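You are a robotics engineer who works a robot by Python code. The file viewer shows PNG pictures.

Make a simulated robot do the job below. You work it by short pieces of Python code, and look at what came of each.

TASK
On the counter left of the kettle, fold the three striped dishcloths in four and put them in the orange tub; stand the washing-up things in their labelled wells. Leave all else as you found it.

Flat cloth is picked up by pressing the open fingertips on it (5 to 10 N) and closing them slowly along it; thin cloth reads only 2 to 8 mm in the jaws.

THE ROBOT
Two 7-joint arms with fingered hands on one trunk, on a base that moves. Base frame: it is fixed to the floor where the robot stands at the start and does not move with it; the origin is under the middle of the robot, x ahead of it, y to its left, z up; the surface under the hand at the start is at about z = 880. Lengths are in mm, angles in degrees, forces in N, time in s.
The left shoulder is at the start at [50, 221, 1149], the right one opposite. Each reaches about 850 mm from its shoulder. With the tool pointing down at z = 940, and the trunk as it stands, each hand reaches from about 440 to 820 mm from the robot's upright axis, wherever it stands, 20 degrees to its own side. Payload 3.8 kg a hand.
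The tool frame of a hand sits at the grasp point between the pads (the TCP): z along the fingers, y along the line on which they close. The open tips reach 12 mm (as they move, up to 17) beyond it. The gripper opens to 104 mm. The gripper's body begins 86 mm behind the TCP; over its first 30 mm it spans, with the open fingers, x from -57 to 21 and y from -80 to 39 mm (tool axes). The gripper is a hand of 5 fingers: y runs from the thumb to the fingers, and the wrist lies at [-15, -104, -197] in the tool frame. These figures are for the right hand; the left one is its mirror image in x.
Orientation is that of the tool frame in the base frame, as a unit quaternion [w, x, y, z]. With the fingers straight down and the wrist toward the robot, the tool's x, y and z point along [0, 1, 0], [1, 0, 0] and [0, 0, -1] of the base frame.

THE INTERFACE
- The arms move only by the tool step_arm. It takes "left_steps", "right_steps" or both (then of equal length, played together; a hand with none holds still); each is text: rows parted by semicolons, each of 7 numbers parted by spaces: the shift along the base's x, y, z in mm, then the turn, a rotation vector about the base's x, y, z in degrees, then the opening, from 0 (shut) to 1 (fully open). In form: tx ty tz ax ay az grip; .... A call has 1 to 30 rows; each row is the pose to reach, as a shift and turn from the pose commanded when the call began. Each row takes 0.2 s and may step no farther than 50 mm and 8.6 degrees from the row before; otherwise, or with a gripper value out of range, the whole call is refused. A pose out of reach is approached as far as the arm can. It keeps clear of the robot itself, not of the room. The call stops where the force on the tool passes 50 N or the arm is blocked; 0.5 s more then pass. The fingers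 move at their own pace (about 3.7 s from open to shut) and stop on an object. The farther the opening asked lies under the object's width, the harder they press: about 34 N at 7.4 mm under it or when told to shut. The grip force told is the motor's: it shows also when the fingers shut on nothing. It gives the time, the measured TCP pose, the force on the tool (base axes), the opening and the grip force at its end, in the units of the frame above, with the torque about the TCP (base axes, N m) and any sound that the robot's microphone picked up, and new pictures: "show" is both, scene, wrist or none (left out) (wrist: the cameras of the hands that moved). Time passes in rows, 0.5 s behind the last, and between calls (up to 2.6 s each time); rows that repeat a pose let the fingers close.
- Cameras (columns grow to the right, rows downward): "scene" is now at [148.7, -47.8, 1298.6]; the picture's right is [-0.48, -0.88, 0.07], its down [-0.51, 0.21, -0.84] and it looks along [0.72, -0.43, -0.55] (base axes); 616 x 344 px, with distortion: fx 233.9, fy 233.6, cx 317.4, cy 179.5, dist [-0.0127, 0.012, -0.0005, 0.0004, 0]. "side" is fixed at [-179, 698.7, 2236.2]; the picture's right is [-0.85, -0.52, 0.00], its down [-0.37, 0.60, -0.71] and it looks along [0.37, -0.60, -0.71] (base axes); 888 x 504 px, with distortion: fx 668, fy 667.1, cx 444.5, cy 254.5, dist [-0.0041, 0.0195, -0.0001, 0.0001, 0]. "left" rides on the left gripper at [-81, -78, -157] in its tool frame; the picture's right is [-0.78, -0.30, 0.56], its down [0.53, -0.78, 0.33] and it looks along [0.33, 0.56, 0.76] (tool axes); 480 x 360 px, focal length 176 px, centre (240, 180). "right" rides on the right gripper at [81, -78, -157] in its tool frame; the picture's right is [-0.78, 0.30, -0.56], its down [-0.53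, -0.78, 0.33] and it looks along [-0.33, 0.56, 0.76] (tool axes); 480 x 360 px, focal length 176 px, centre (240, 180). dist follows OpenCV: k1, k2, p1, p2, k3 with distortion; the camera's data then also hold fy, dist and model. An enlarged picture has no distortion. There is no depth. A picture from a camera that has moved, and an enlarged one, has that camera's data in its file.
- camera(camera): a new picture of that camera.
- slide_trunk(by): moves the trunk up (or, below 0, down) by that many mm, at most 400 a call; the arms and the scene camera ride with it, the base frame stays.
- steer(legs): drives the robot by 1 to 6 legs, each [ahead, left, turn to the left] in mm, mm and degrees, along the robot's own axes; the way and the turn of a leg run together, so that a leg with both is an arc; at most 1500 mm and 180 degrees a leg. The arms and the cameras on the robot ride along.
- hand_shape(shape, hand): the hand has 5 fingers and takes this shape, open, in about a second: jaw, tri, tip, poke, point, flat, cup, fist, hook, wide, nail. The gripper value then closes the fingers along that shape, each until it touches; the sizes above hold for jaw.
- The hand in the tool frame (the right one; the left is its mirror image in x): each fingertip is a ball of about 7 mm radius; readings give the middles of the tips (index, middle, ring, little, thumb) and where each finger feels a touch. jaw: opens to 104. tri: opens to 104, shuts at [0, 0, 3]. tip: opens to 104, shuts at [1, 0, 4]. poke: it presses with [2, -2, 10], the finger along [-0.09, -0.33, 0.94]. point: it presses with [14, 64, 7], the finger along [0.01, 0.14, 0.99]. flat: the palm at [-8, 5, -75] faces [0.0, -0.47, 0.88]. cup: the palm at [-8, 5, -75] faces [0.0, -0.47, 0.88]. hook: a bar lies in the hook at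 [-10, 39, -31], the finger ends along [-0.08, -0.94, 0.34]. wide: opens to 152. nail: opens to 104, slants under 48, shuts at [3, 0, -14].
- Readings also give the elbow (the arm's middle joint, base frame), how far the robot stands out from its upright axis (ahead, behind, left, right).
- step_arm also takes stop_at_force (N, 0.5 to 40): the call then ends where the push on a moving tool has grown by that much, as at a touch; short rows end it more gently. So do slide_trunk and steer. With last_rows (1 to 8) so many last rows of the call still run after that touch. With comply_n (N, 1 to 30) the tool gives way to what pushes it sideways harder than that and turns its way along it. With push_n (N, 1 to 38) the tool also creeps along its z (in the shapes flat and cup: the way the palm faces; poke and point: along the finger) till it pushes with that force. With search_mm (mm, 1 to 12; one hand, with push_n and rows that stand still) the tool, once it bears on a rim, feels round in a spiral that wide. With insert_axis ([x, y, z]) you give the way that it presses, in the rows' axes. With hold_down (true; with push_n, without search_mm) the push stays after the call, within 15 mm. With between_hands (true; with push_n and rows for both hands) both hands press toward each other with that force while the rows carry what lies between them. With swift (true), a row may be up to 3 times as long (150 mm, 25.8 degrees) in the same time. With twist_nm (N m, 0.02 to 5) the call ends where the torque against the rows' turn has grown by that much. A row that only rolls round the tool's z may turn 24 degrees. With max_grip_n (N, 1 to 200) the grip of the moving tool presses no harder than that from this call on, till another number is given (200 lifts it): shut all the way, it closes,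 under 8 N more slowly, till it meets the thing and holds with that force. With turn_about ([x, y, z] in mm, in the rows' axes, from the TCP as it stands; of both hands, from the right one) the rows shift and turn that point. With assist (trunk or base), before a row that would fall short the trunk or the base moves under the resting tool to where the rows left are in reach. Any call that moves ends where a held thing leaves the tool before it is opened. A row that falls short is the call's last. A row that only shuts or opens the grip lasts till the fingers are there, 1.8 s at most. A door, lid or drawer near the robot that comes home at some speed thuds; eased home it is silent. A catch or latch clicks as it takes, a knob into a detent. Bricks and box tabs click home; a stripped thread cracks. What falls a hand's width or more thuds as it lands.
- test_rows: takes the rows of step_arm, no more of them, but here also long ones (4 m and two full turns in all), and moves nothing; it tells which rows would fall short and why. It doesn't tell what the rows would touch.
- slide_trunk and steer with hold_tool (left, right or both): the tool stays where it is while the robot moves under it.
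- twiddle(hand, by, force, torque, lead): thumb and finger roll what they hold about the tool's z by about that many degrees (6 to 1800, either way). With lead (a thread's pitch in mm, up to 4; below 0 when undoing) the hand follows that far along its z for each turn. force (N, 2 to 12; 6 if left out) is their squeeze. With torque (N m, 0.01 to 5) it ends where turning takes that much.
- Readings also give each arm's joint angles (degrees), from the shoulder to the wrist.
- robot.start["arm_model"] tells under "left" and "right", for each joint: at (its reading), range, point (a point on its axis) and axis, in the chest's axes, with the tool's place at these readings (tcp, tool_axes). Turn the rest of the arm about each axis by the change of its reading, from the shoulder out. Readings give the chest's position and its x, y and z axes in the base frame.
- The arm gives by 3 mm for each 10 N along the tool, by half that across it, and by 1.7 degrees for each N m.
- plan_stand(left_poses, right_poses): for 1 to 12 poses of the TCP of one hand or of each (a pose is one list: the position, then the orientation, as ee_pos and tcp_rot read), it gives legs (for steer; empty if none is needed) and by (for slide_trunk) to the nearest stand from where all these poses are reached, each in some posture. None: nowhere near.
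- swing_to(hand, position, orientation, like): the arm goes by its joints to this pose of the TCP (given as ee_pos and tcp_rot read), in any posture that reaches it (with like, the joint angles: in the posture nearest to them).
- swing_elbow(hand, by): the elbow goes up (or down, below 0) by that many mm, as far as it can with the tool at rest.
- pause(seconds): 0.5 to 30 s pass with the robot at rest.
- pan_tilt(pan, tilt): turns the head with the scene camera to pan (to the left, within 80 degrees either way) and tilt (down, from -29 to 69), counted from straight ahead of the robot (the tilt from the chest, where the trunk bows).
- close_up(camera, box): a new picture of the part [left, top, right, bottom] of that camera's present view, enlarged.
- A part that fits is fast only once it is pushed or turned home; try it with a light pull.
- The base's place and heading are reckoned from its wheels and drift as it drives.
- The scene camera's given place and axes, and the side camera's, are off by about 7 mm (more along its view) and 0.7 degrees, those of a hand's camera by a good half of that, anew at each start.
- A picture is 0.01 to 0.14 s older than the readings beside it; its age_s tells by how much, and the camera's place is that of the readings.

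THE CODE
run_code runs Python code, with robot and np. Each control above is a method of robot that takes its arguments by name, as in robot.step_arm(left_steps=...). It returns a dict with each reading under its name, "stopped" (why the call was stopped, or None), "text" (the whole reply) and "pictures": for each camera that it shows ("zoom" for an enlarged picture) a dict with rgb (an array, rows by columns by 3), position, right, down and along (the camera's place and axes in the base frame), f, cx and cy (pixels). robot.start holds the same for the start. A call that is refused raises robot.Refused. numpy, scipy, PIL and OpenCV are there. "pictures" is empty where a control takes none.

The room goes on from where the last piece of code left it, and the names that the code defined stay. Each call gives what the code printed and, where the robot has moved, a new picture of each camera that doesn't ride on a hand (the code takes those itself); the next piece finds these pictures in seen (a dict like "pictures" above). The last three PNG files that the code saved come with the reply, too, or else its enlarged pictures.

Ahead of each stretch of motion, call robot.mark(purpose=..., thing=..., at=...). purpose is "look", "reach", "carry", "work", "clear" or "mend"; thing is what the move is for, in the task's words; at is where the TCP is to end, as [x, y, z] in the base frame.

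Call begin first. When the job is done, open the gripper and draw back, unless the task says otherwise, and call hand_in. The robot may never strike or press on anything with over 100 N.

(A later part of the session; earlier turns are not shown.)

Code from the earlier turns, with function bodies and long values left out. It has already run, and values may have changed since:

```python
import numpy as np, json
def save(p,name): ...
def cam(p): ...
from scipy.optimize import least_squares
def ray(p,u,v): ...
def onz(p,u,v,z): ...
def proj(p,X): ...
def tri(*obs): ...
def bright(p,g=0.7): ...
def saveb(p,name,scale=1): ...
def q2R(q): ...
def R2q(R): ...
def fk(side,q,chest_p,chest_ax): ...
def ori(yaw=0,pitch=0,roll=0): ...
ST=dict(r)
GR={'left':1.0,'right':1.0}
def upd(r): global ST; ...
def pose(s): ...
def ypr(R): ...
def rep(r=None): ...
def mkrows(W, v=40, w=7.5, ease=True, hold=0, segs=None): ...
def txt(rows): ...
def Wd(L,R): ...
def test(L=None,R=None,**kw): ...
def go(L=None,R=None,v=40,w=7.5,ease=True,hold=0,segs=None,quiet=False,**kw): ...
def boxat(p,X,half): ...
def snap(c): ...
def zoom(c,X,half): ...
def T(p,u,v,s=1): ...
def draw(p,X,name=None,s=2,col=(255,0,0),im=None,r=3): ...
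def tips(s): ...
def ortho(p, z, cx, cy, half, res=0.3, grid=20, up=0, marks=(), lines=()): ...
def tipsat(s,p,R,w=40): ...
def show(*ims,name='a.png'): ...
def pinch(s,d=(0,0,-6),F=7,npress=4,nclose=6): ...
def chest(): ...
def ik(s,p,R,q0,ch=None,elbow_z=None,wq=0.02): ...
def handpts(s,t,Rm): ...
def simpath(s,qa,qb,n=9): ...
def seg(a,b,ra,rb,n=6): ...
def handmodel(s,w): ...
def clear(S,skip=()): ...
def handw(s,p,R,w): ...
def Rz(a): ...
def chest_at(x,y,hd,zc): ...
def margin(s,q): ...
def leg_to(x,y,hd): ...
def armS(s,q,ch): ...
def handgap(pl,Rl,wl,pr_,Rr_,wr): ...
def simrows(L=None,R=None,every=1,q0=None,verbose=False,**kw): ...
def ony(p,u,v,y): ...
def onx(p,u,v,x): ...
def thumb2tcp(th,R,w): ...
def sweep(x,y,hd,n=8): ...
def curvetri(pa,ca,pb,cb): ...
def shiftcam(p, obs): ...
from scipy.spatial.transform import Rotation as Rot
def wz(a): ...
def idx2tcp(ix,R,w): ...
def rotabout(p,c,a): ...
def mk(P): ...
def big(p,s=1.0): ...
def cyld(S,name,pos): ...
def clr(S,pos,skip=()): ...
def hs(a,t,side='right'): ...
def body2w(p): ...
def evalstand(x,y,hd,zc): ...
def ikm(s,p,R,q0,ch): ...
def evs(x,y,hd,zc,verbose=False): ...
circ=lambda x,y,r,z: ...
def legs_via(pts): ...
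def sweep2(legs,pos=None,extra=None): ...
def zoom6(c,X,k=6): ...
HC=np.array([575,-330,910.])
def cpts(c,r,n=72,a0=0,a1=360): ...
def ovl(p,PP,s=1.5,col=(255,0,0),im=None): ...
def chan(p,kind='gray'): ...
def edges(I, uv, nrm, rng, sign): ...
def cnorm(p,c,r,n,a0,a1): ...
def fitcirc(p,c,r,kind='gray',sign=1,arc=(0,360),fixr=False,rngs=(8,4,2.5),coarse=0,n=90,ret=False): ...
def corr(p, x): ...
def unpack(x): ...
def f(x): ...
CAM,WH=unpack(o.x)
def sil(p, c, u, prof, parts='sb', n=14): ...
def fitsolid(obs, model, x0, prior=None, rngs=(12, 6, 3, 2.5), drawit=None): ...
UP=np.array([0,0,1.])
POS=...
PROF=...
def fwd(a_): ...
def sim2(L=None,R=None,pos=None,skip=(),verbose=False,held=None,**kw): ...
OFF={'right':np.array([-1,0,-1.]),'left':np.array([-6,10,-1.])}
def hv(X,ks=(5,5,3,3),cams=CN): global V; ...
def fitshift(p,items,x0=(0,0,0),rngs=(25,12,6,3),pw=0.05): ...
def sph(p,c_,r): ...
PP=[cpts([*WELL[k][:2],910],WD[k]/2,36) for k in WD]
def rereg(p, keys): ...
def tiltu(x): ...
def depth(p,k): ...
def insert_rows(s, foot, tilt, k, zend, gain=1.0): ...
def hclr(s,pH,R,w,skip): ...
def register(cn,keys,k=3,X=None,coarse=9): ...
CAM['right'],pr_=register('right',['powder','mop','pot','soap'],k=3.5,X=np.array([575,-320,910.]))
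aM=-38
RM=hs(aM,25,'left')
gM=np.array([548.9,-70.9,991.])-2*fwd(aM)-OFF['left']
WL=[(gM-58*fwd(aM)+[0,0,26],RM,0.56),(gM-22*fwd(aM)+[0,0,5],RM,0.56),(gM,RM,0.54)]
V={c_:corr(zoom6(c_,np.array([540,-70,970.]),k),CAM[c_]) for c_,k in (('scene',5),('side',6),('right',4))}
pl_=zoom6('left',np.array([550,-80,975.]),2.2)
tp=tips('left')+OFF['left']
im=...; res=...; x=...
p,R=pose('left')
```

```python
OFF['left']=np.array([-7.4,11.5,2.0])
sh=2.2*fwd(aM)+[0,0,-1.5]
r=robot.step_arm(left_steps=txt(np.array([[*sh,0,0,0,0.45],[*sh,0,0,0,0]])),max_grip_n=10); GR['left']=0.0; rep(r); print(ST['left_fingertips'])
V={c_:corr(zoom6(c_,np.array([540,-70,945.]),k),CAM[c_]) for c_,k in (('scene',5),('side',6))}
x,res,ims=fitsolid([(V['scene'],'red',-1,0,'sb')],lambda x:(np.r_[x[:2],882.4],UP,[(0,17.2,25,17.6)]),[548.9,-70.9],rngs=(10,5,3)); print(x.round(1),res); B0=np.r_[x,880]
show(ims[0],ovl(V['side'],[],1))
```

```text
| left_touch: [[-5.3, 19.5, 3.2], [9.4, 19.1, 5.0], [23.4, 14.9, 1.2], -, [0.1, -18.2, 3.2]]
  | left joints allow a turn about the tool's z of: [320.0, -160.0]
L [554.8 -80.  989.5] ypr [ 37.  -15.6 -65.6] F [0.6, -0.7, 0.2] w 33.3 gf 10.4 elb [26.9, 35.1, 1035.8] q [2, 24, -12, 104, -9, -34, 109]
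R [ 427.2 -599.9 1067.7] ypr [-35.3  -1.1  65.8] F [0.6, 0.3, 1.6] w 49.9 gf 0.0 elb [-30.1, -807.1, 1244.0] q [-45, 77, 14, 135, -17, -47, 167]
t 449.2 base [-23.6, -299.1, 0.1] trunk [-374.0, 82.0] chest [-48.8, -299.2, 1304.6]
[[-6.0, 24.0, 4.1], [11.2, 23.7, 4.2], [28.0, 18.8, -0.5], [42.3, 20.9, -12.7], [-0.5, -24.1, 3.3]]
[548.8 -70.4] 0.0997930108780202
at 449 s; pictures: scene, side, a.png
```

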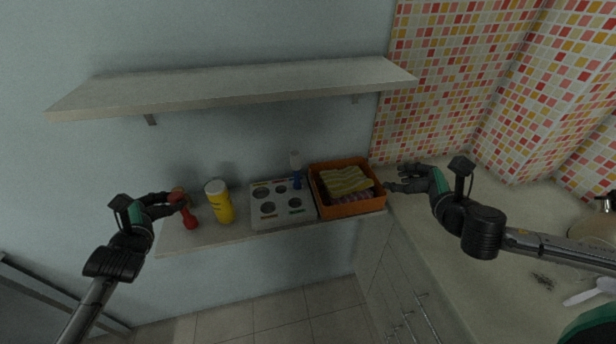

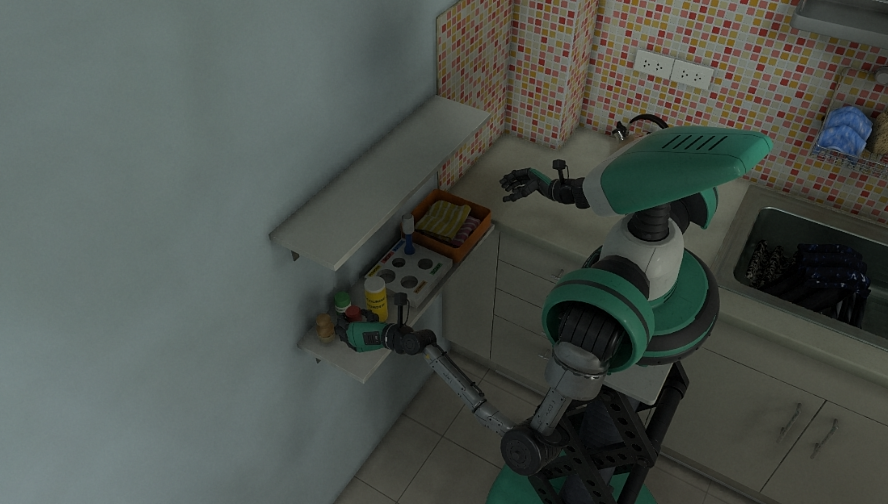

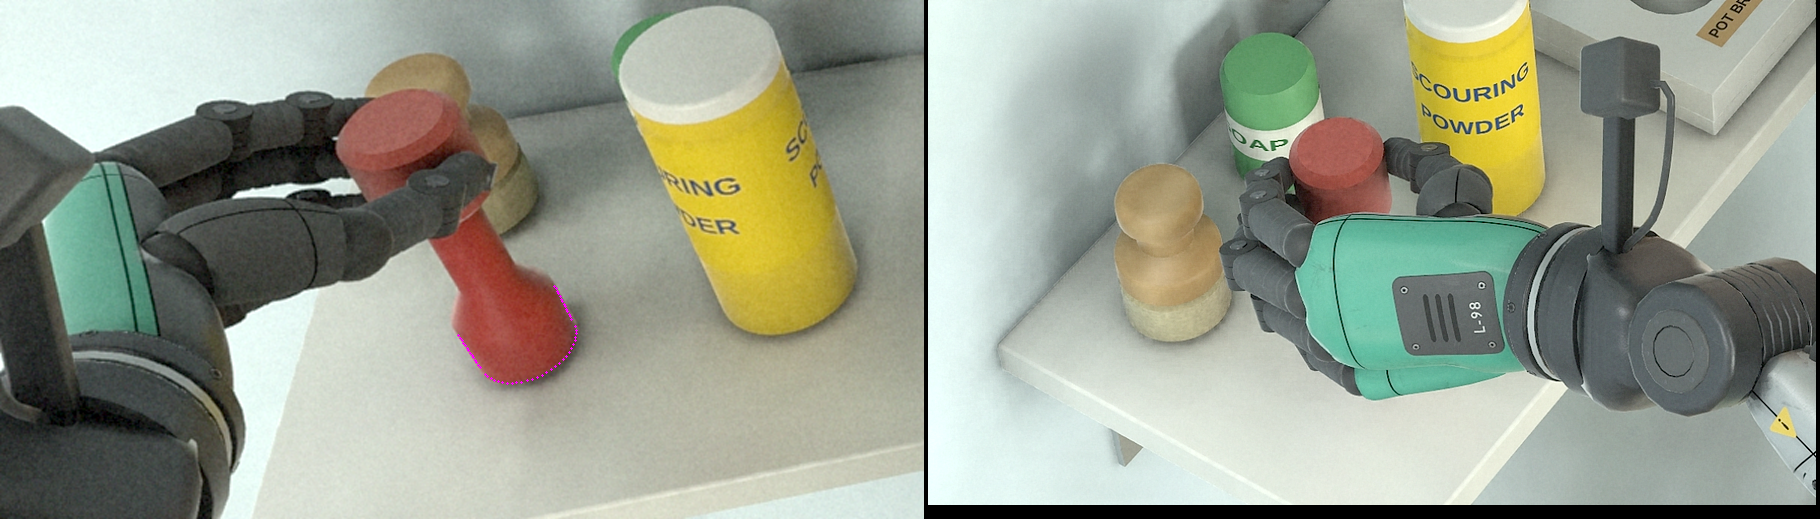

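```python
def footway(s,B0,pts,g=0):
    p,R=pose(s); arm=np.array(B0,float)-(p+OFF[s]); W=[]
    for f_,dy in pts:
        Rr=Rz(dy); W.append((np.array(f_,float)-Rr.apply(arm)-OFF[s],Rr*R,g))
    return W
def heldsim(s,k,B0,W,**kw):
    rows=mkrows({s:W},**kw)[s]; p,R=pose(s); arm=np.array(B0,float)-(p+OFF[s]); out={}; feet=[]
    S0=[]
    for z0,z1,rr in PROF[k]:
        for z in np.linspace(z0+1,z1-1,max(2,int((z1-z0)/10))):
            for a_ in np.radians(np.arange(0,360,20)): S0.append([(rr-1)*np.cos(a_),(rr-1)*np.sin(a_),z,1])
    S0=np.array(S0); prev=np.zeros(7)
    for i,x in enumerate(rows):
        for fr in(0.5,1):
            xi=x*fr+prev*(1-fr); Rr=Rot.from_rotvec(xi[3:6],degrees=True); S=S0.copy(); S[:,:3]=Rr.apply(S0[:,:3]+arm)+p+OFF[s]+xi[:3]
            for kk,v in clr(S,POS,(k,)): out[kk]=min(out.get(kk,(999,)),(v[0],i))
        prev=x; feet.append((Rr.apply(arm)+p+OFF[s]+x[:3]).round().astype(int).tolist())
    print(' held',sorted(out.items(),key=lambda kv:kv[1])[:4]); return feet
WL=footway('left',B0,[([535,-76,925],0),([492,-125,958],-4),([487,-190,960],-12),([535,-268,945],-21),([594,-325,928],-24),([606.1,-334.9,918],-24)])
sim2(L=WL,skip=('mop',),held={'left':35},v=32); print(heldsim('left','mop',B0,WL,v=32)); test(L=WL,v=32)
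```

```text
left 13 rows arm [('powder', (99, 12)), ('ushelf', (113, 11))] hand [('powder', (21, 9, 30)), ('bottle', (22, 12, 36)), ('ushelf', (44, 11, 65)), ('pot', (51, 0, 9))] mrg 20 q [ 31.   8. -36.  80.   2. -32.  96.]
 hands gap (266, 12)
 held [('lshelf', (8, 0)), ('holder', (8, 12)), ('bottle', (19, 12)), ('powder', (26, 5))]
[[546, -71, 897], [537, -75, 921], [518, -88, 942], [496, -114, 956], [490, -144, 959], [487, -179, 960], [491, -209, 959], [509, -238, 953], [532, -264, 946], [554, -288, 940], [578, -311, 934], [596, -327, 927], [606, -335, 918]]
13 rows: every row is in reach
at 449 s; pictures: scene, side
```

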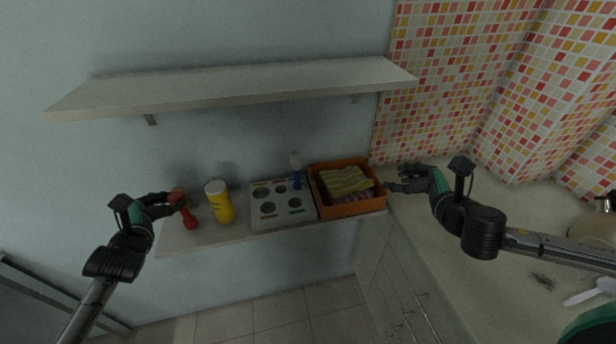

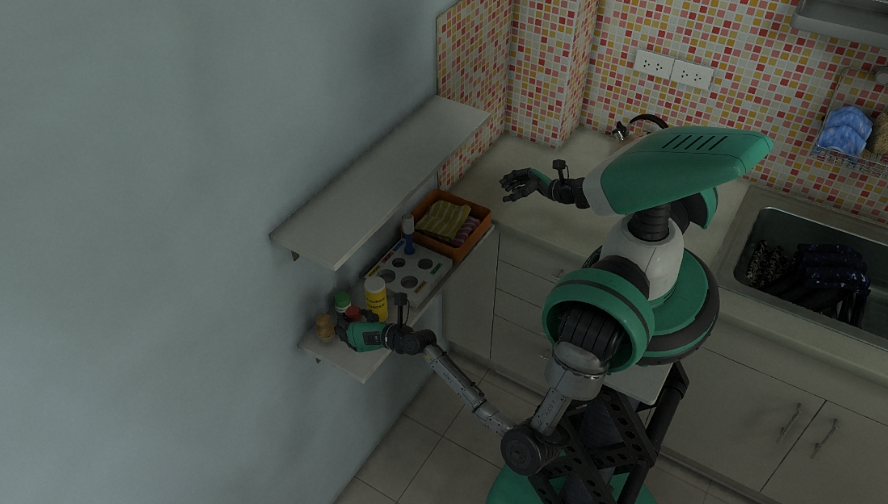

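```python
robot.mark(purpose='carry',thing='mop',at=(WL[-1][0]-[0,0,27]).round().tolist())
r=go(L=WL,v=32)
V={c_:corr(zoom6(c_,np.array([600,-335,945.]),k),CAM[c_]) for c_,k in (('scene',6),('side',6),('right',3.5))}
show(ovl(V['scene'],PP),ovl(V['side'],PP,1)); show(ovl(V['right'],PP),ovl(zoom6('left',np.array([600,-335,930.]),2.5),[]),name='b.png')
```

```text
| left_touch: [[-6.7, 18.9, 4.1], [9.9, 19.3, 5.5], -, -, [-0.1, -18.9, 3.9]]
  | left joints allow a turn about the tool's z of: [100.0, -120.0]
L [ 612.8 -345.2 1028.1] ypr [ 12.9 -15.7 -65.5] F [0.8, -0.4, -0.5] w 33.3 gf 10.1 elb [162.9, -46.0, 1067.1] q [33, 10, -39, 81, 2, -33, 100]
R [ 427.2 -600.  1067.7] ypr [-35.3  -1.1  65.8] F [0.8, 0.5, 1.2] w 49.9 gf 0.0 elb [-30.1, -807.1, 1242.8] q [-46, 77, 14, 135, -17, -47, 167]
t 452.4 base [-23.6, -299.1, 0.1] trunk [-374.0, 82.0] chest [-48.7, -299.4, 1303.7]
at 452 s; pictures: scene, side, a.png, b.png
```

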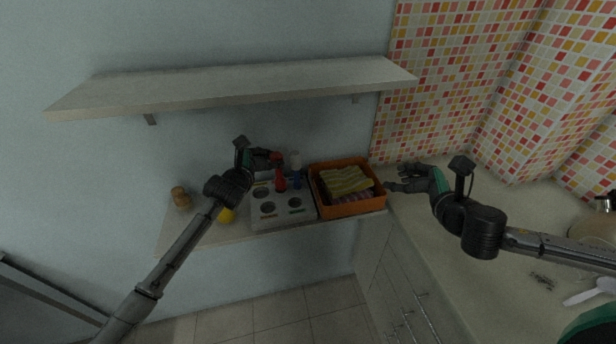

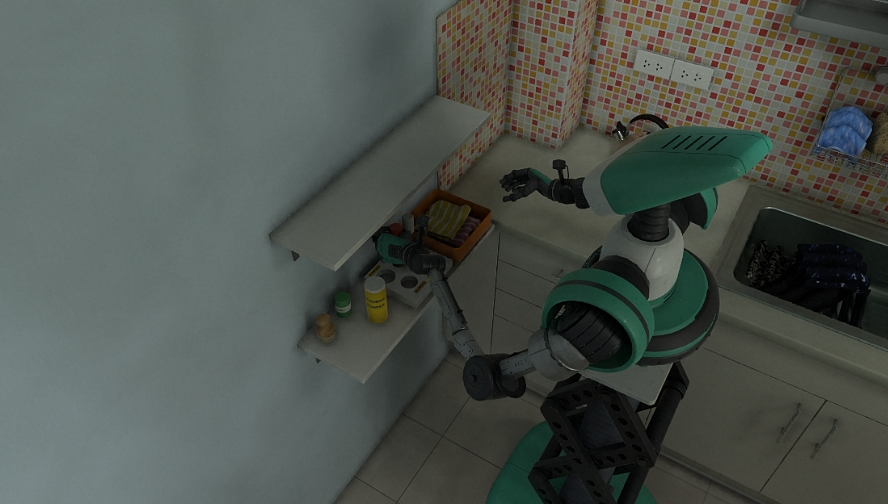

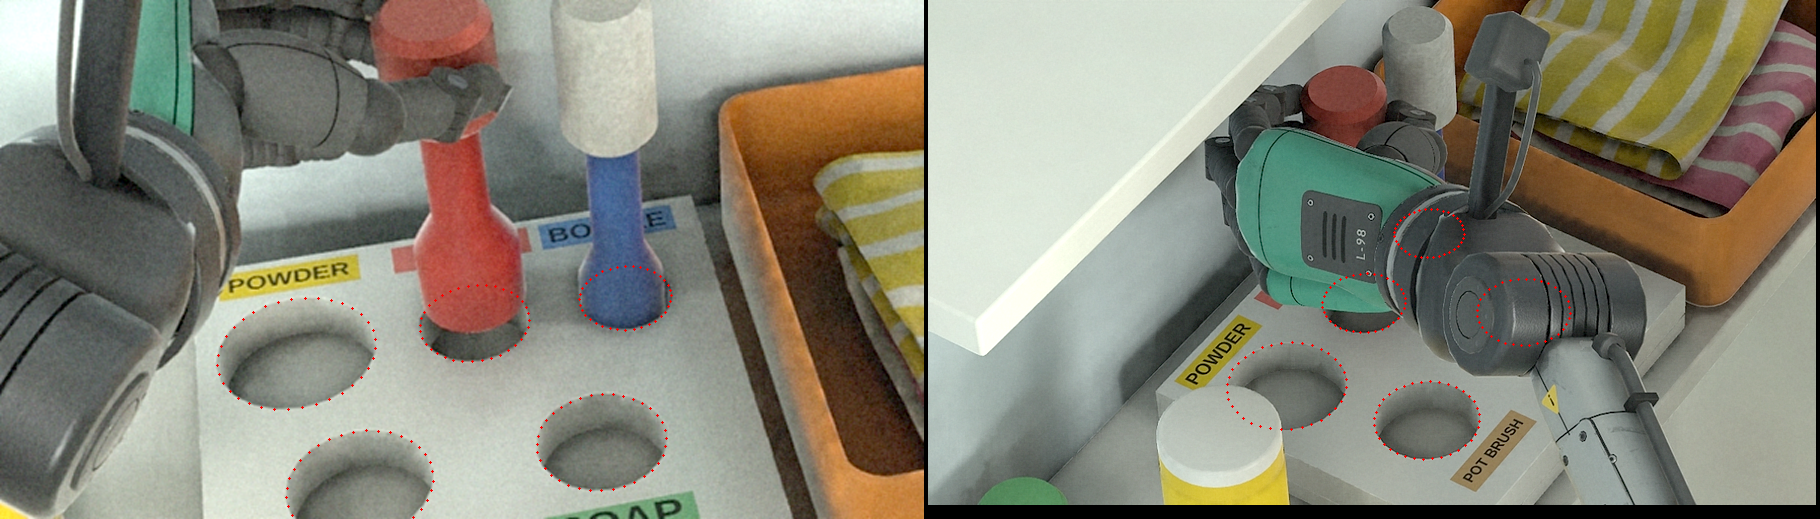

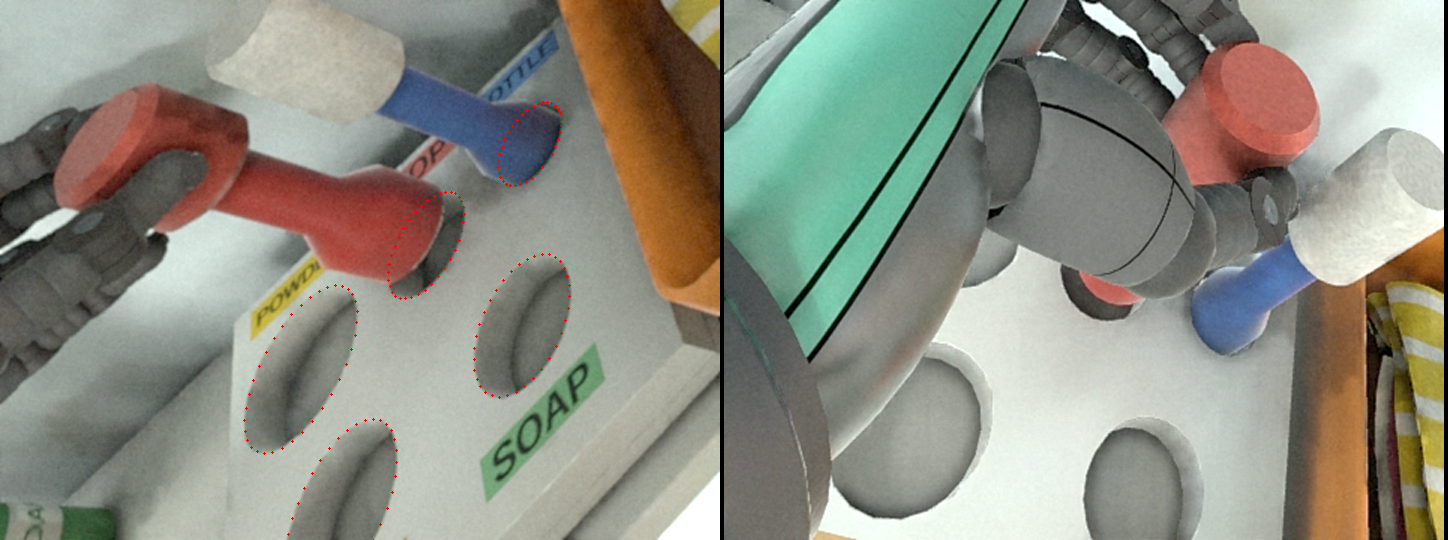

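```python
V['scene']=rereg(V['scene'],['pot','soap','powder']); V['right']=rereg(V['right'],['powder','soap','pot'])
ob=[(V[k],'red',-1,j,pt) for k in('scene','right') for j,pt in((0,'sb'),(1,'s'))]+[(V['side'],'red',-1,2,'st')]
x,res,ims=fitsolid(ob,lambda x:(x[:3],tiltu(x[3:5]),[(0,x[5],27,x[6]),(45,x[7],80,x[7]),(104,18.7,118.9,18.7)]),[606,-334,921,0,0,17.2,17.6,10],rngs=(12,8,4,3)); print(x.round(1),res); XB=x
show(ims[0],ims[1]); show(ims[2],name='b.png')
print(insert_rows('left',XB[:3],XB[3:5],'mop',890).round(1))
```

```text
rereg [[-0.2, -0.2], [-0.2, -0.1], [-0.3, -0.2]]
rereg [[-0.3, -0.2], [0.6, 0.2], [0.2, 0.1]]
[ 607.7 -336.1  920.     0.8    0.5   17.2   17.3    9.4] 0.3148336855729829
[[ -2.5   0.1  -2.    0.4  -0.6   0.    0. ]
 [ -3.2   0.2  -5.6   0.5  -0.8   0.    0. ]
 [ -3.2   0.2 -10.6   0.5  -0.8   0.    0. ]
 [ -3.2   0.2 -15.6   0.5  -0.8   0.    0. ]
 [ -3.2   0.2 -20.6   0.5  -0.8   0.    0. ]
 [ -3.2   0.2 -25.6   0.5  -0.8   0.    0. ]
 [ -3.2   0.2 -28.6   0.5  -0.8   0.    0. ]
 [ -3.2   0.2 -30.    0.5  -0.8   0.    0. ]]
at 452 s; pictures: a.png, b.png
```

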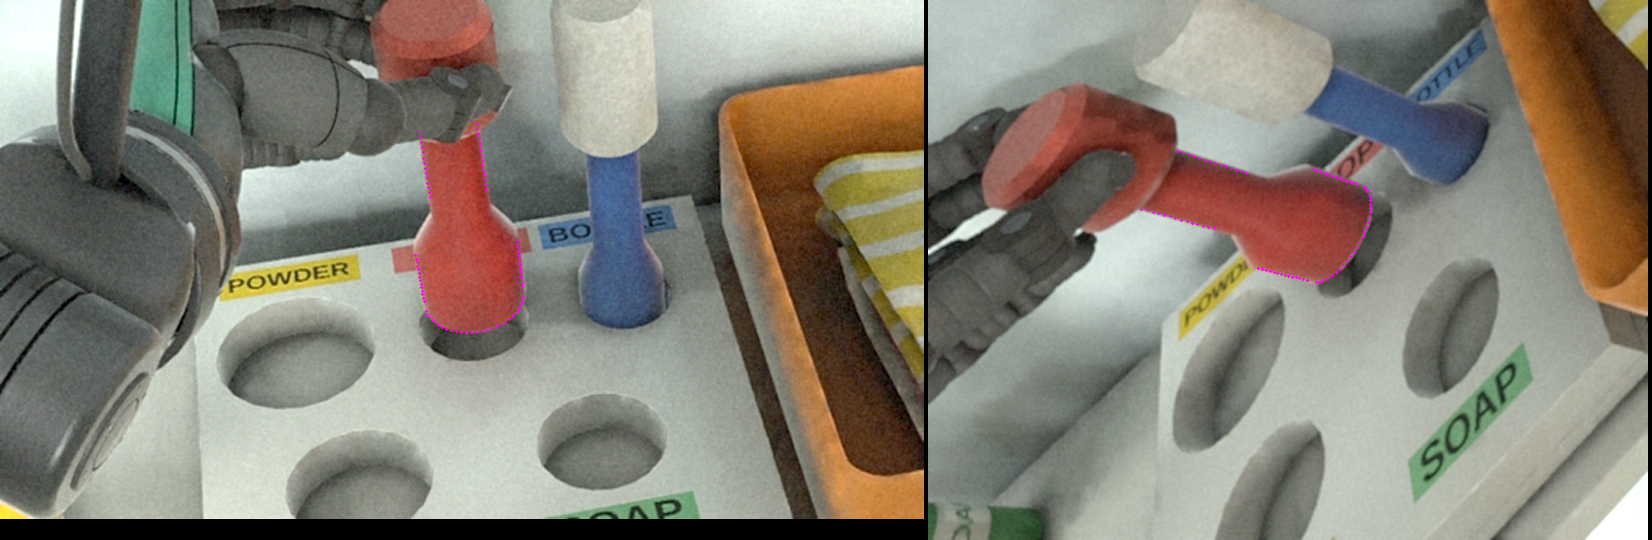

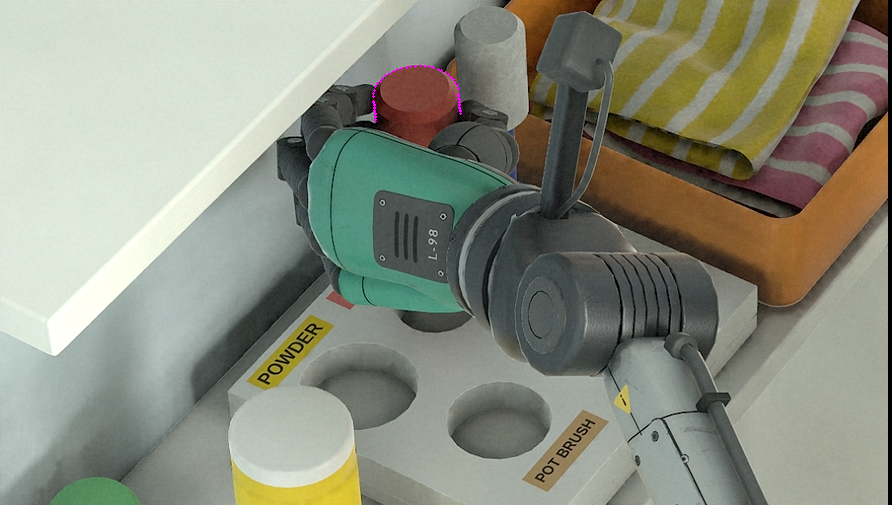

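```python
z0=pose('left')[0][2]
rows=insert_rows('left',XB[:3],XB[3:5],'mop',890.5,gain=0)
r=robot.step_arm(left_steps=txt(rows),stop_at_force=3); rep(r); print('down',z0-pose('left')[0][2])
V={c_:corr(zoom6(c_,np.array([600,-335,945.]),k),CAM[c_]) for c_,k in (('scene',6),('right',3.5))}
show(ovl(V['scene'],[]),ovl(V['right'],[]))
```

```text
STOPPED: stopped in row 8 (left hand): the force on the tool changed by as much as was asked; the commanded pose now lies on the row's line, as far along as the tool got
  | left_touch: [[-5.8, 18.5, 4.2], [10.2, 18.6, 4.7], -, -, [-0.8, -18.8, 2.9]]
  | left joints allow a turn about the tool's z of: [90.0, -120.0]
  | stopped in row 8 (left hand): the force on the tool changed by as much as was asked; the commanded pose now lies on the row's line, as far along as the tool got
L [ 611.5 -343.8 1002. ] ypr [ 12.9 -15.8 -65.7] F [0.8, -0.4, 0.9] w 33.3 gf 10.3 elb [155.9, -51.1, 1061.3] q [31, 9, -38, 78, 0, -29, 100]
R [ 427.2 -600.  1067.6] ypr [-35.3  -1.1  65.8] F [0.7, 0.7, 1.3] w 49.9 gf 0.1 elb [-30.1, -807.1, 1242.8] q [-46, 77, 14, 135, -17, -47, 167]
t 454.7 base [-23.5, -299.1, 0.1] trunk [-374.0, 82.0] chest [-48.7, -299.3, 1303.6]
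down 26.09999999999991
at 455 s; pictures: scene, side, a.png
```

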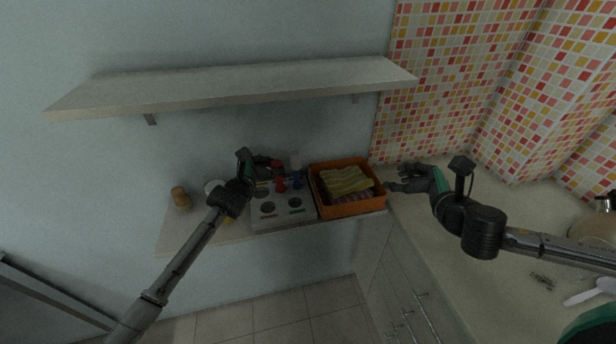

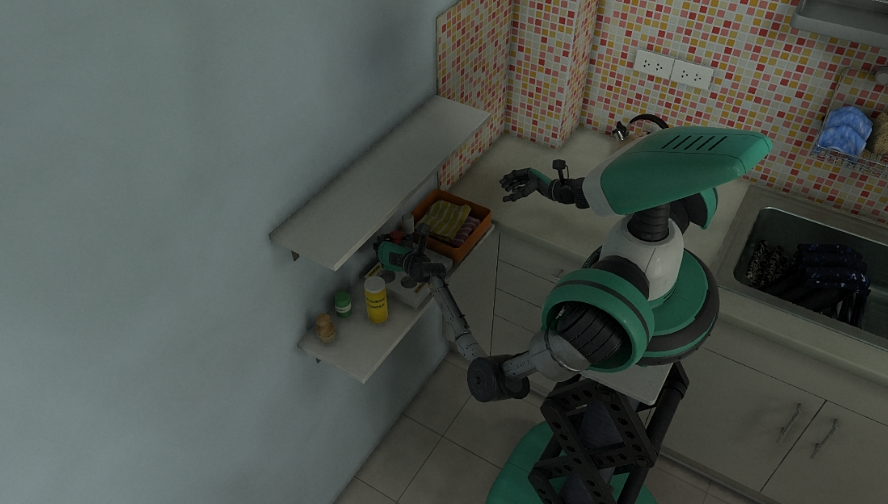

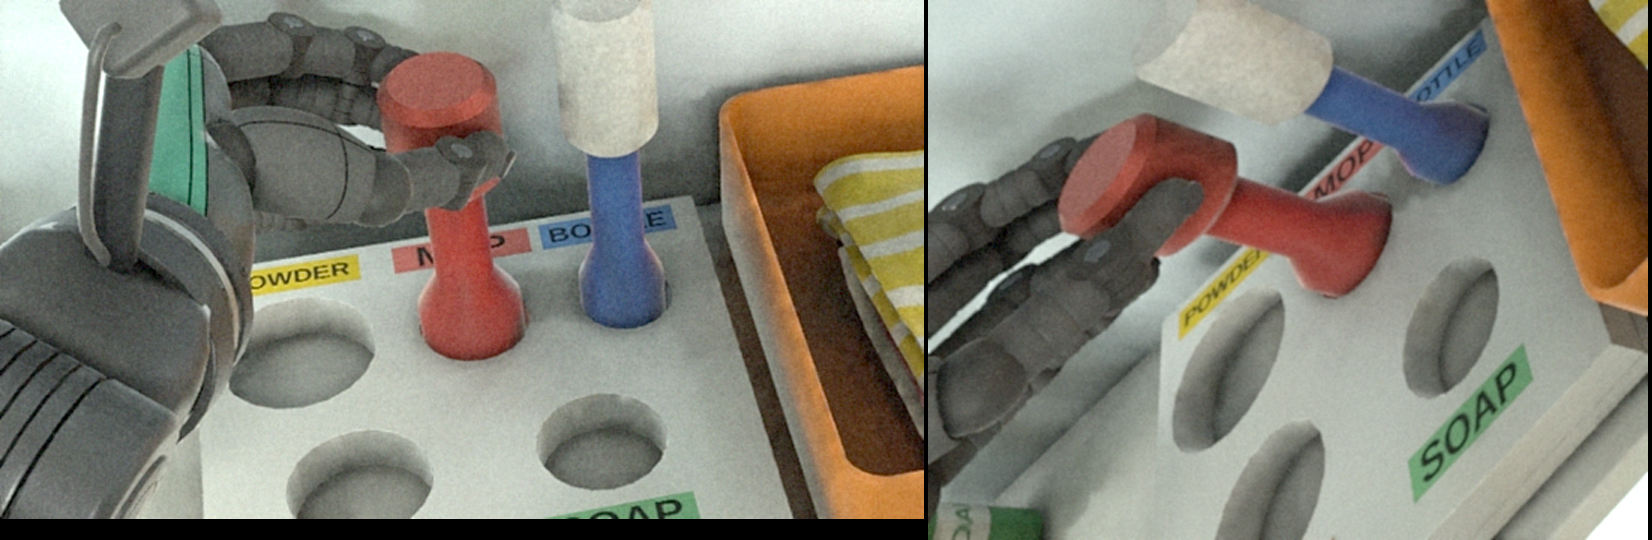

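```python
POS['mop']=[606,-335,891]
aP=-52; RPw=hs(aP,25,'left'); gP=np.array([557,-166.3,880+108.])-1.5*fwd(aP)-OFF['left']
for a_ in(-45,-52,-60):
    R=hs(a_,25,'left'); g=np.array([606,-273,891+108.])-1.5*fwd(a_); print(a_,hclr('left',g,R,68,('powder',)))
p,R=pose('left')
W1=[(p-14*fwd(-62)+[0,0,30],R,0.6),(p+[-32,62,62],hs(-59,25,'left'),0.7),(gP+[0,-18,66],hs(-53,25,'left'),0.72),(gP+[-2,2,30],RPw,0.72),(gP,RPw,0.70)]
GR['left']=0.55
sim2(L=W1,skip=(),v=30); test(L=W1,v=30); print((mkrows({'left':W1},v=30)['left'][:,:3]+p+OFF['left']).round().tolist())
```

```text
-45 [('mop', (16, 36)), ('wall', (37, 0)), ('holder', (50, 27))]
-52 [('mop', (21, 36)), ('wall', (34, 0)), ('holder', (49, 27))]
-60 [('mop', (27, 36)), ('wall', (31, 0)), ('holder', (49, 27))]
left 10 rows arm [('powder', (93, 0)), ('ushelf', (106, 2))] hand [('powder', (8, 6, 27)), ('mop', (10, 0, 0)), ('bottle', (27, 0, 36)), ('soap', (34, 9, 18))] mrg 33 q [ 12.  27. -26.  98.  -0. -30. 105.]
 hands gap (260, 0)
10 rows: every row is in reach
[[602.0, -328.0, 1018.0], [596.0, -317.0, 1037.0], [583.0, -296.0, 1057.0], [572.0, -269.0, 1066.0], [565.0, -238.0, 1064.0], [559.0, -206.0, 1060.0], [556.0, -181.0, 1053.0], [554.0, -164.0, 1026.0], [555.0, -163.0, 1002.0], [556.0, -165.0, 988.0]]
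at 455 s; pictures: scene, side
```

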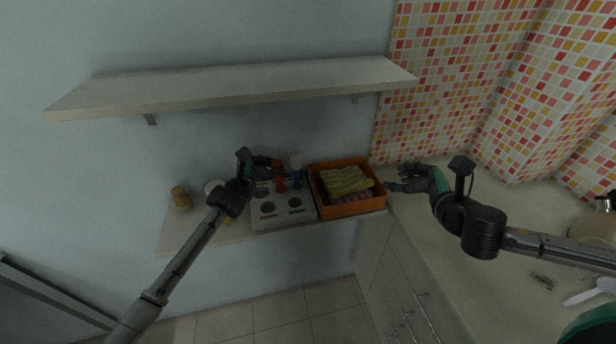

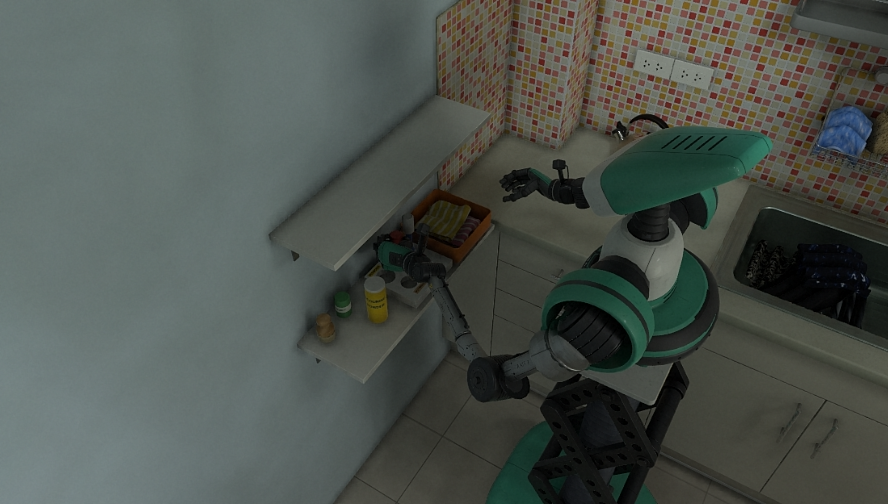

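```python
W1=[(p-14*fwd(-62)+[0,0,32],R,0.6),(p+[-32,62,70],hs(-59,25,'left'),0.7),(gP+[0,-16,76],hs(-53,25,'left'),0.72),(gP+[-2,2,34],RPw,0.72),(gP,RPw,0.70)]
sim2(L=W1,skip=(),v=30)
robot.mark(purpose='clear',thing='mop',at=p.round().tolist())
r=robot.step_arm(left_steps='0 0 0 0 0 0 0.55'); rep(r)
assert ST['left_gripper_width']>50
robot.mark(purpose='reach',thing='scouring powder',at=gP.round().tolist())
r=go(L=W1,v=30)
V={c_:corr(zoom6(c_,np.array([560,-190,970.]),k),CAM[c_]) for c_,k in (('scene',4),('side',6),('right',2.5))}
pl_=zoom6('left',np.array([575,-200,975.]),1.8)
tp=tips('left')+OFF['left']
show(draw(V['scene'],tp,s=1.5),draw(V['side'],tp,s=1)); show(draw(pl_,tips('left'),s=2),draw(V['right'],tp,s=2),name='b.png')
```

```text
left 11 rows arm [('powder', (92, 0)), ('ushelf', (102, 2))] hand [('mop', (10, 0, 0)), ('powder', (10, 10, 36)), ('bottle', (27, 0, 36)), ('soap', (34, 10, 18))] mrg 33 q [ 12.  27. -26.  98.  -0. -30. 105.]
 hands gap (260, 0)
  | left_mean force: [0.81, -0.36, 0.25]
  | right_mean force: [0.75, 0.67, 1.25]
  | left joints allow a turn about the tool's z of: [90.0, -120.0]
L [ 611.5 -343.8 1001.5] ypr [ 13.  -15.8 -65.5] F [0.8, -0.4, -0.2] w 57.0 gf 0.0 elb [155.9, -51.1, 1061.3] q [31, 9, -38, 78, 0, -29, 100]
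R [ 427.3 -600.  1067.6] ypr [-35.3  -1.1  65.8] F [0.9, 0.5, 1.4] w 49.9 gf 0.1 elb [-30.1, -807.1, 1242.8] q [-46, 77, 14, 135, -17, -47, 167]
t 456.3 base [-23.6, -299.1, 0.1] trunk [-374.0, 82.0] chest [-48.6, -299.3, 1303.7]
  | left joints allow a turn about the tool's z of: [330.0, -180.0]
L [ 563.1 -176.6  986.2] ypr [ 23.  -15.6 -65.7] F [0.8, -0.6, 0.0] w 72.6 gf 0.1 elb [67.2, 42.1, 1045.9] q [12, 27, -26, 99, 0, -30, 105]
R [ 427.3 -599.9 1067.6] ypr [-35.3  -1.1  65.8] F [0.5, 0.5, 1.7] w 49.9 gf 0.1 elb [-30.1, -807.1, 1242.8] q [-46, 77, 14, 135, -17, -47, 167]
t 458.9 base [-23.6, -299.1, 0.1] trunk [-374.0, 82.0] chest [-48.6, -299.1, 1303.6]
at 459 s; pictures: scene, side, a.png, b.png
```

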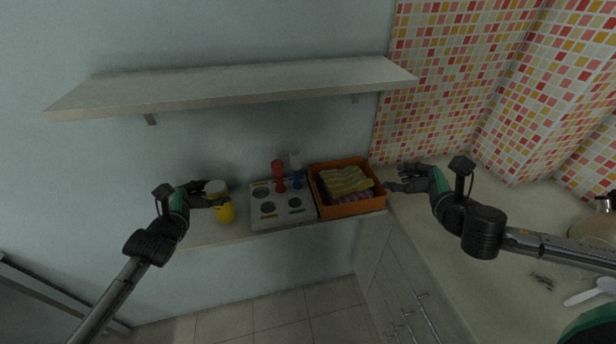

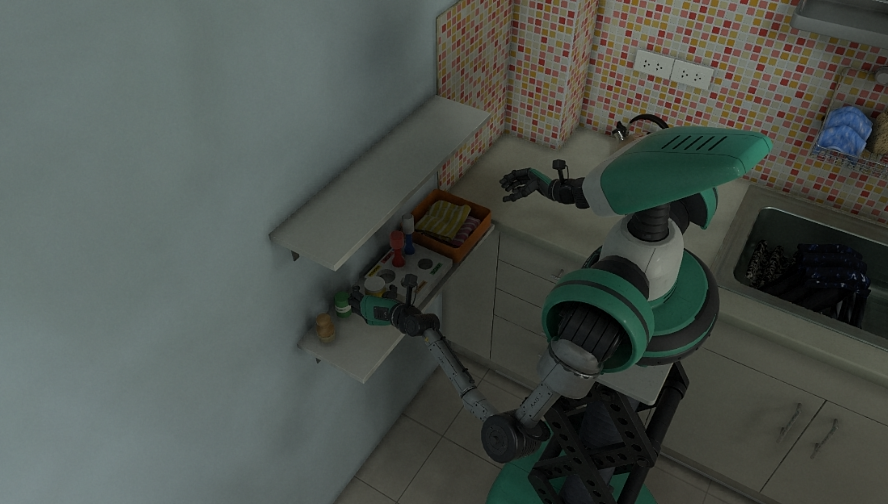

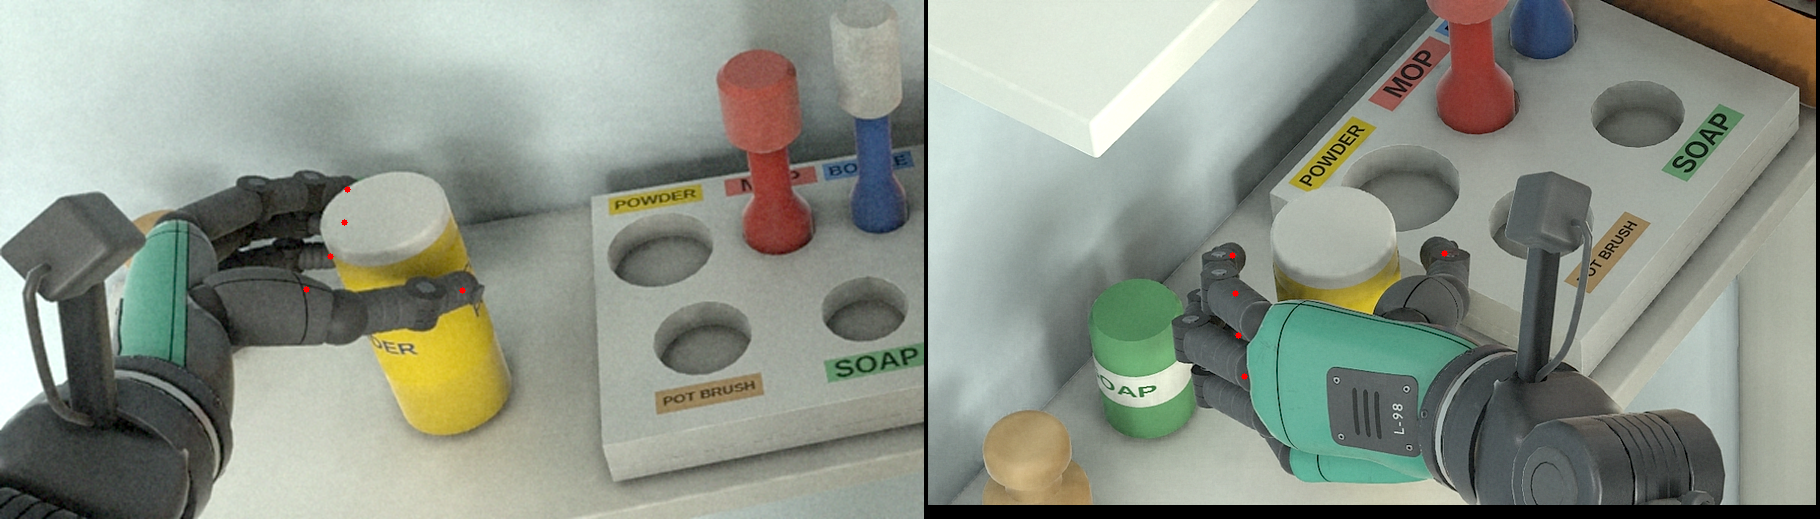

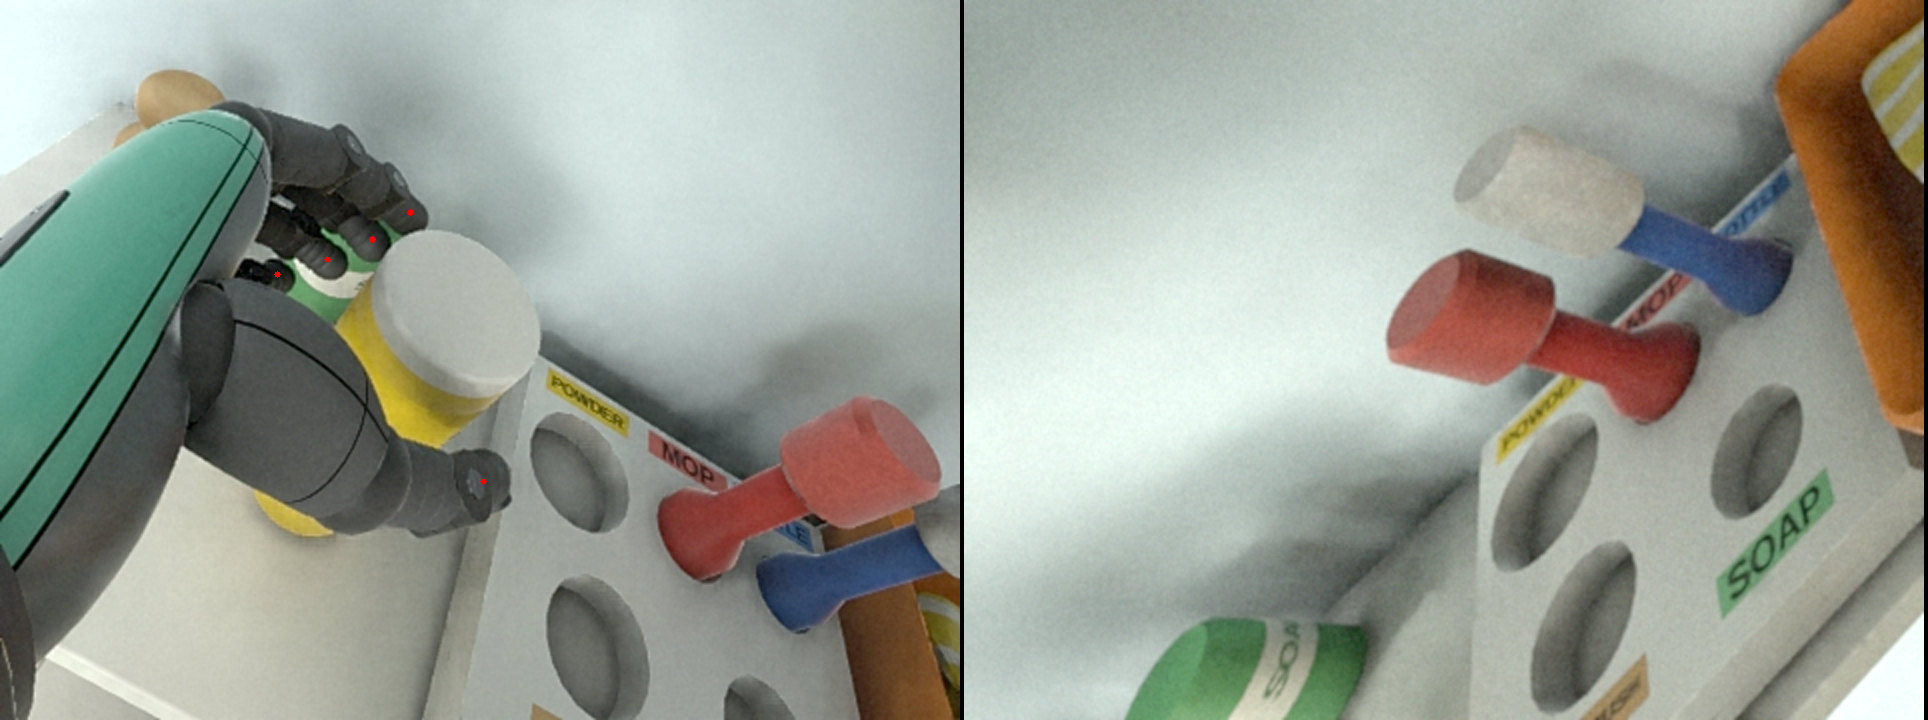

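```python
r=robot.step_arm(left_steps='0 0 0 0 0 0 0',max_grip_n=10); GR['left']=0.0; rep(r); print(ST['left_fingertips'])
V={c_:corr(zoom6(c_,np.array([560,-170,945.]),k),CAM[c_]) for c_,k in (('scene',5),('side',6))}
x,res,ims=fitsolid([(V['scene'],'yellow',-1,0,'sb')],lambda x:(np.r_[x[:2],883.1],UP,[(0,25.9,50,25.9)]),[557,-166.3],rngs=(10,5,3)); print(x.round(1),res); B0=np.r_[x,880]
show(ims[0],ovl(V['side'],[],1))
WL=footway('left',B0,[(B0+[2,-3,28],0),(B0+[12,-26,46],-1),([598,-255,925],-4),([606,-273,918],-5)])
sim2(L=WL,skip=('powder',),held={'left':48},v=22); print(heldsim('left','powder',B0,WL,v=22)); test(L=WL,v=22)
```

```text
| left_mean force: [0.87, -0.42, 0.06]
  | left_touch: [[-4.3, 24.1, 3.0], [11.1, 23.7, 4.5], [26.9, 21.1, 2.5], -, [-0.9, -26.9, 3.0]]
  | right_mean force: [0.71, 0.53, 1.49]
  | left joints allow a turn about the tool's z of: [330.0, -180.0]
L [ 563.  -176.9  986.3] ypr [ 23.  -15.6 -65.7] F [0.7, -0.8, 0.1] w 46.7 gf 10.3 elb [67.2, 42.1, 1045.9] q [12, 27, -26, 99, 0, -30, 105]
R [ 427.2 -600.1 1067.6] ypr [-35.3  -1.1  65.8] F [0.5, 0.4, 1.5] w 49.9 gf 0.0 elb [-30.1, -807.1, 1242.8] q [-46, 77, 14, 135, -17, -47, 167]
t 460.8 base [-23.6, -299.1, 0.1] trunk [-374.0, 82.0] chest [-48.7, -299.3, 1303.6]
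[[-6.1, 28.8, 3.8], [11.0, 29.1, 3.9], [28.3, 26.3, -0.1], [42.9, 42.3, -13.6], [-1.1, -31.9, 2.9]]
[ 555.9 -167.9] 0.6135506701325759
left 8 rows arm [('ushelf', (122, 6)), ('holder', (155, 7))] hand [('mop', (27, 7, 36)), ('wall', (40, 7, 0)), ('soap', (46, 0, 18)), ('ushelf', (49, 6, 65))] mrg 38 q [ 28.  15. -34.  86.   0. -34. 102.]
 hands gap (312, 7)
 held [('lshelf', (5, 0)), ('holder', (8, 7)), ('mop', (18, 7)), ('soap', (47, 0))]
[[556, -168, 891], [558, -172, 910], [565, -188, 925], [574, -207, 926], [584, -226, 926], [594, -246, 925], [602, -265, 922], [606, -273, 918]]
8 rows: every row is in reach
at 461 s; pictures: scene, side, a.png
```

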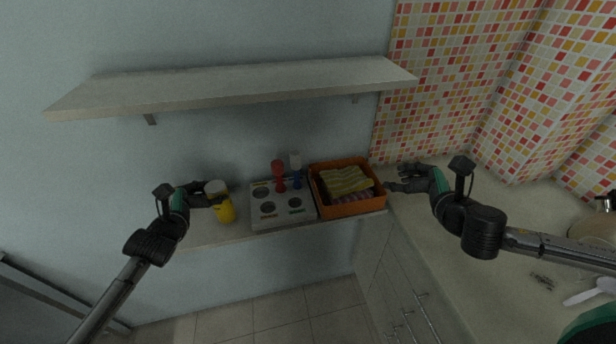

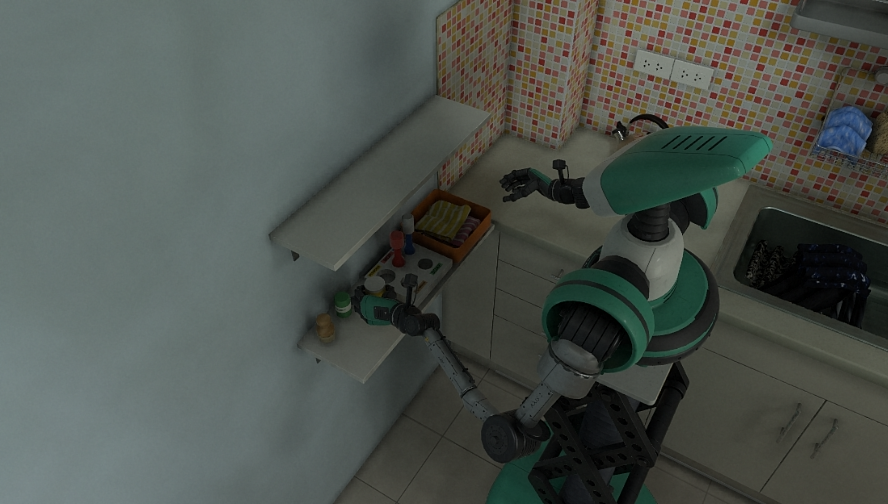

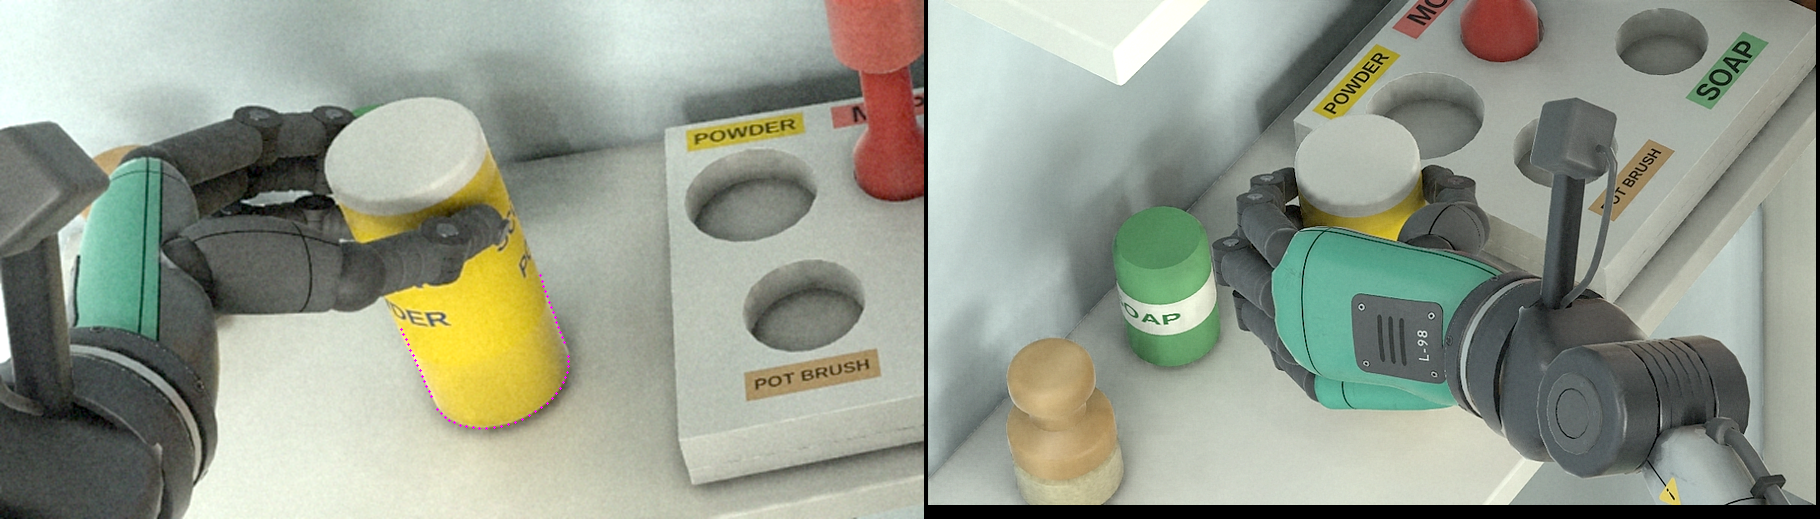

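```python
robot.mark(purpose='carry',thing='scouring powder',at=(WL[-1][0]-[0,0,27]).round().tolist())
r=go(L=WL,v=22)
V={c_:corr(zoom6(c_,np.array([595,-290,945.]),k),CAM[c_]) for c_,k in (('scene',6),('side',6),('right',3.2))}
show(ovl(V['scene'],PP),ovl(V['side'],PP,1)); show(ovl(V['right'],PP),ovl(zoom6('left',np.array([600,-285,930.]),2.5),[]),name='b.png')
```

```text
| left_touch: [[-5.0, 24.4, 2.5], [11.4, 23.2, 4.2], [26.7, 22.2, 1.9], -, [-0.5, -27.1, 2.3]]
  | left joints allow a turn about the tool's z of: [120.0, -140.0]
L [ 614.2 -281.4 1024.3] ypr [ 18.2 -15.8 -65.5] F [0.7, -0.3, -1.9] w 45.8 gf 10.1 elb [142.1, -20.9, 1058.0] q [28, 14, -34, 86, 0, -34, 102]
R [ 427.5 -599.9 1067.6] ypr [-35.3  -1.1  65.8] F [0.6, 0.2, 1.5] w 49.9 gf 0.2 elb [-30.1, -807.1, 1242.8] q [-46, 77, 14, 135, -17, -47, 167]
t 462.9 base [-23.6, -299.1, 0.1] trunk [-374.0, 82.0] chest [-48.4, -299.2, 1303.6]
at 463 s; pictures: scene, side, a.png, b.png
```

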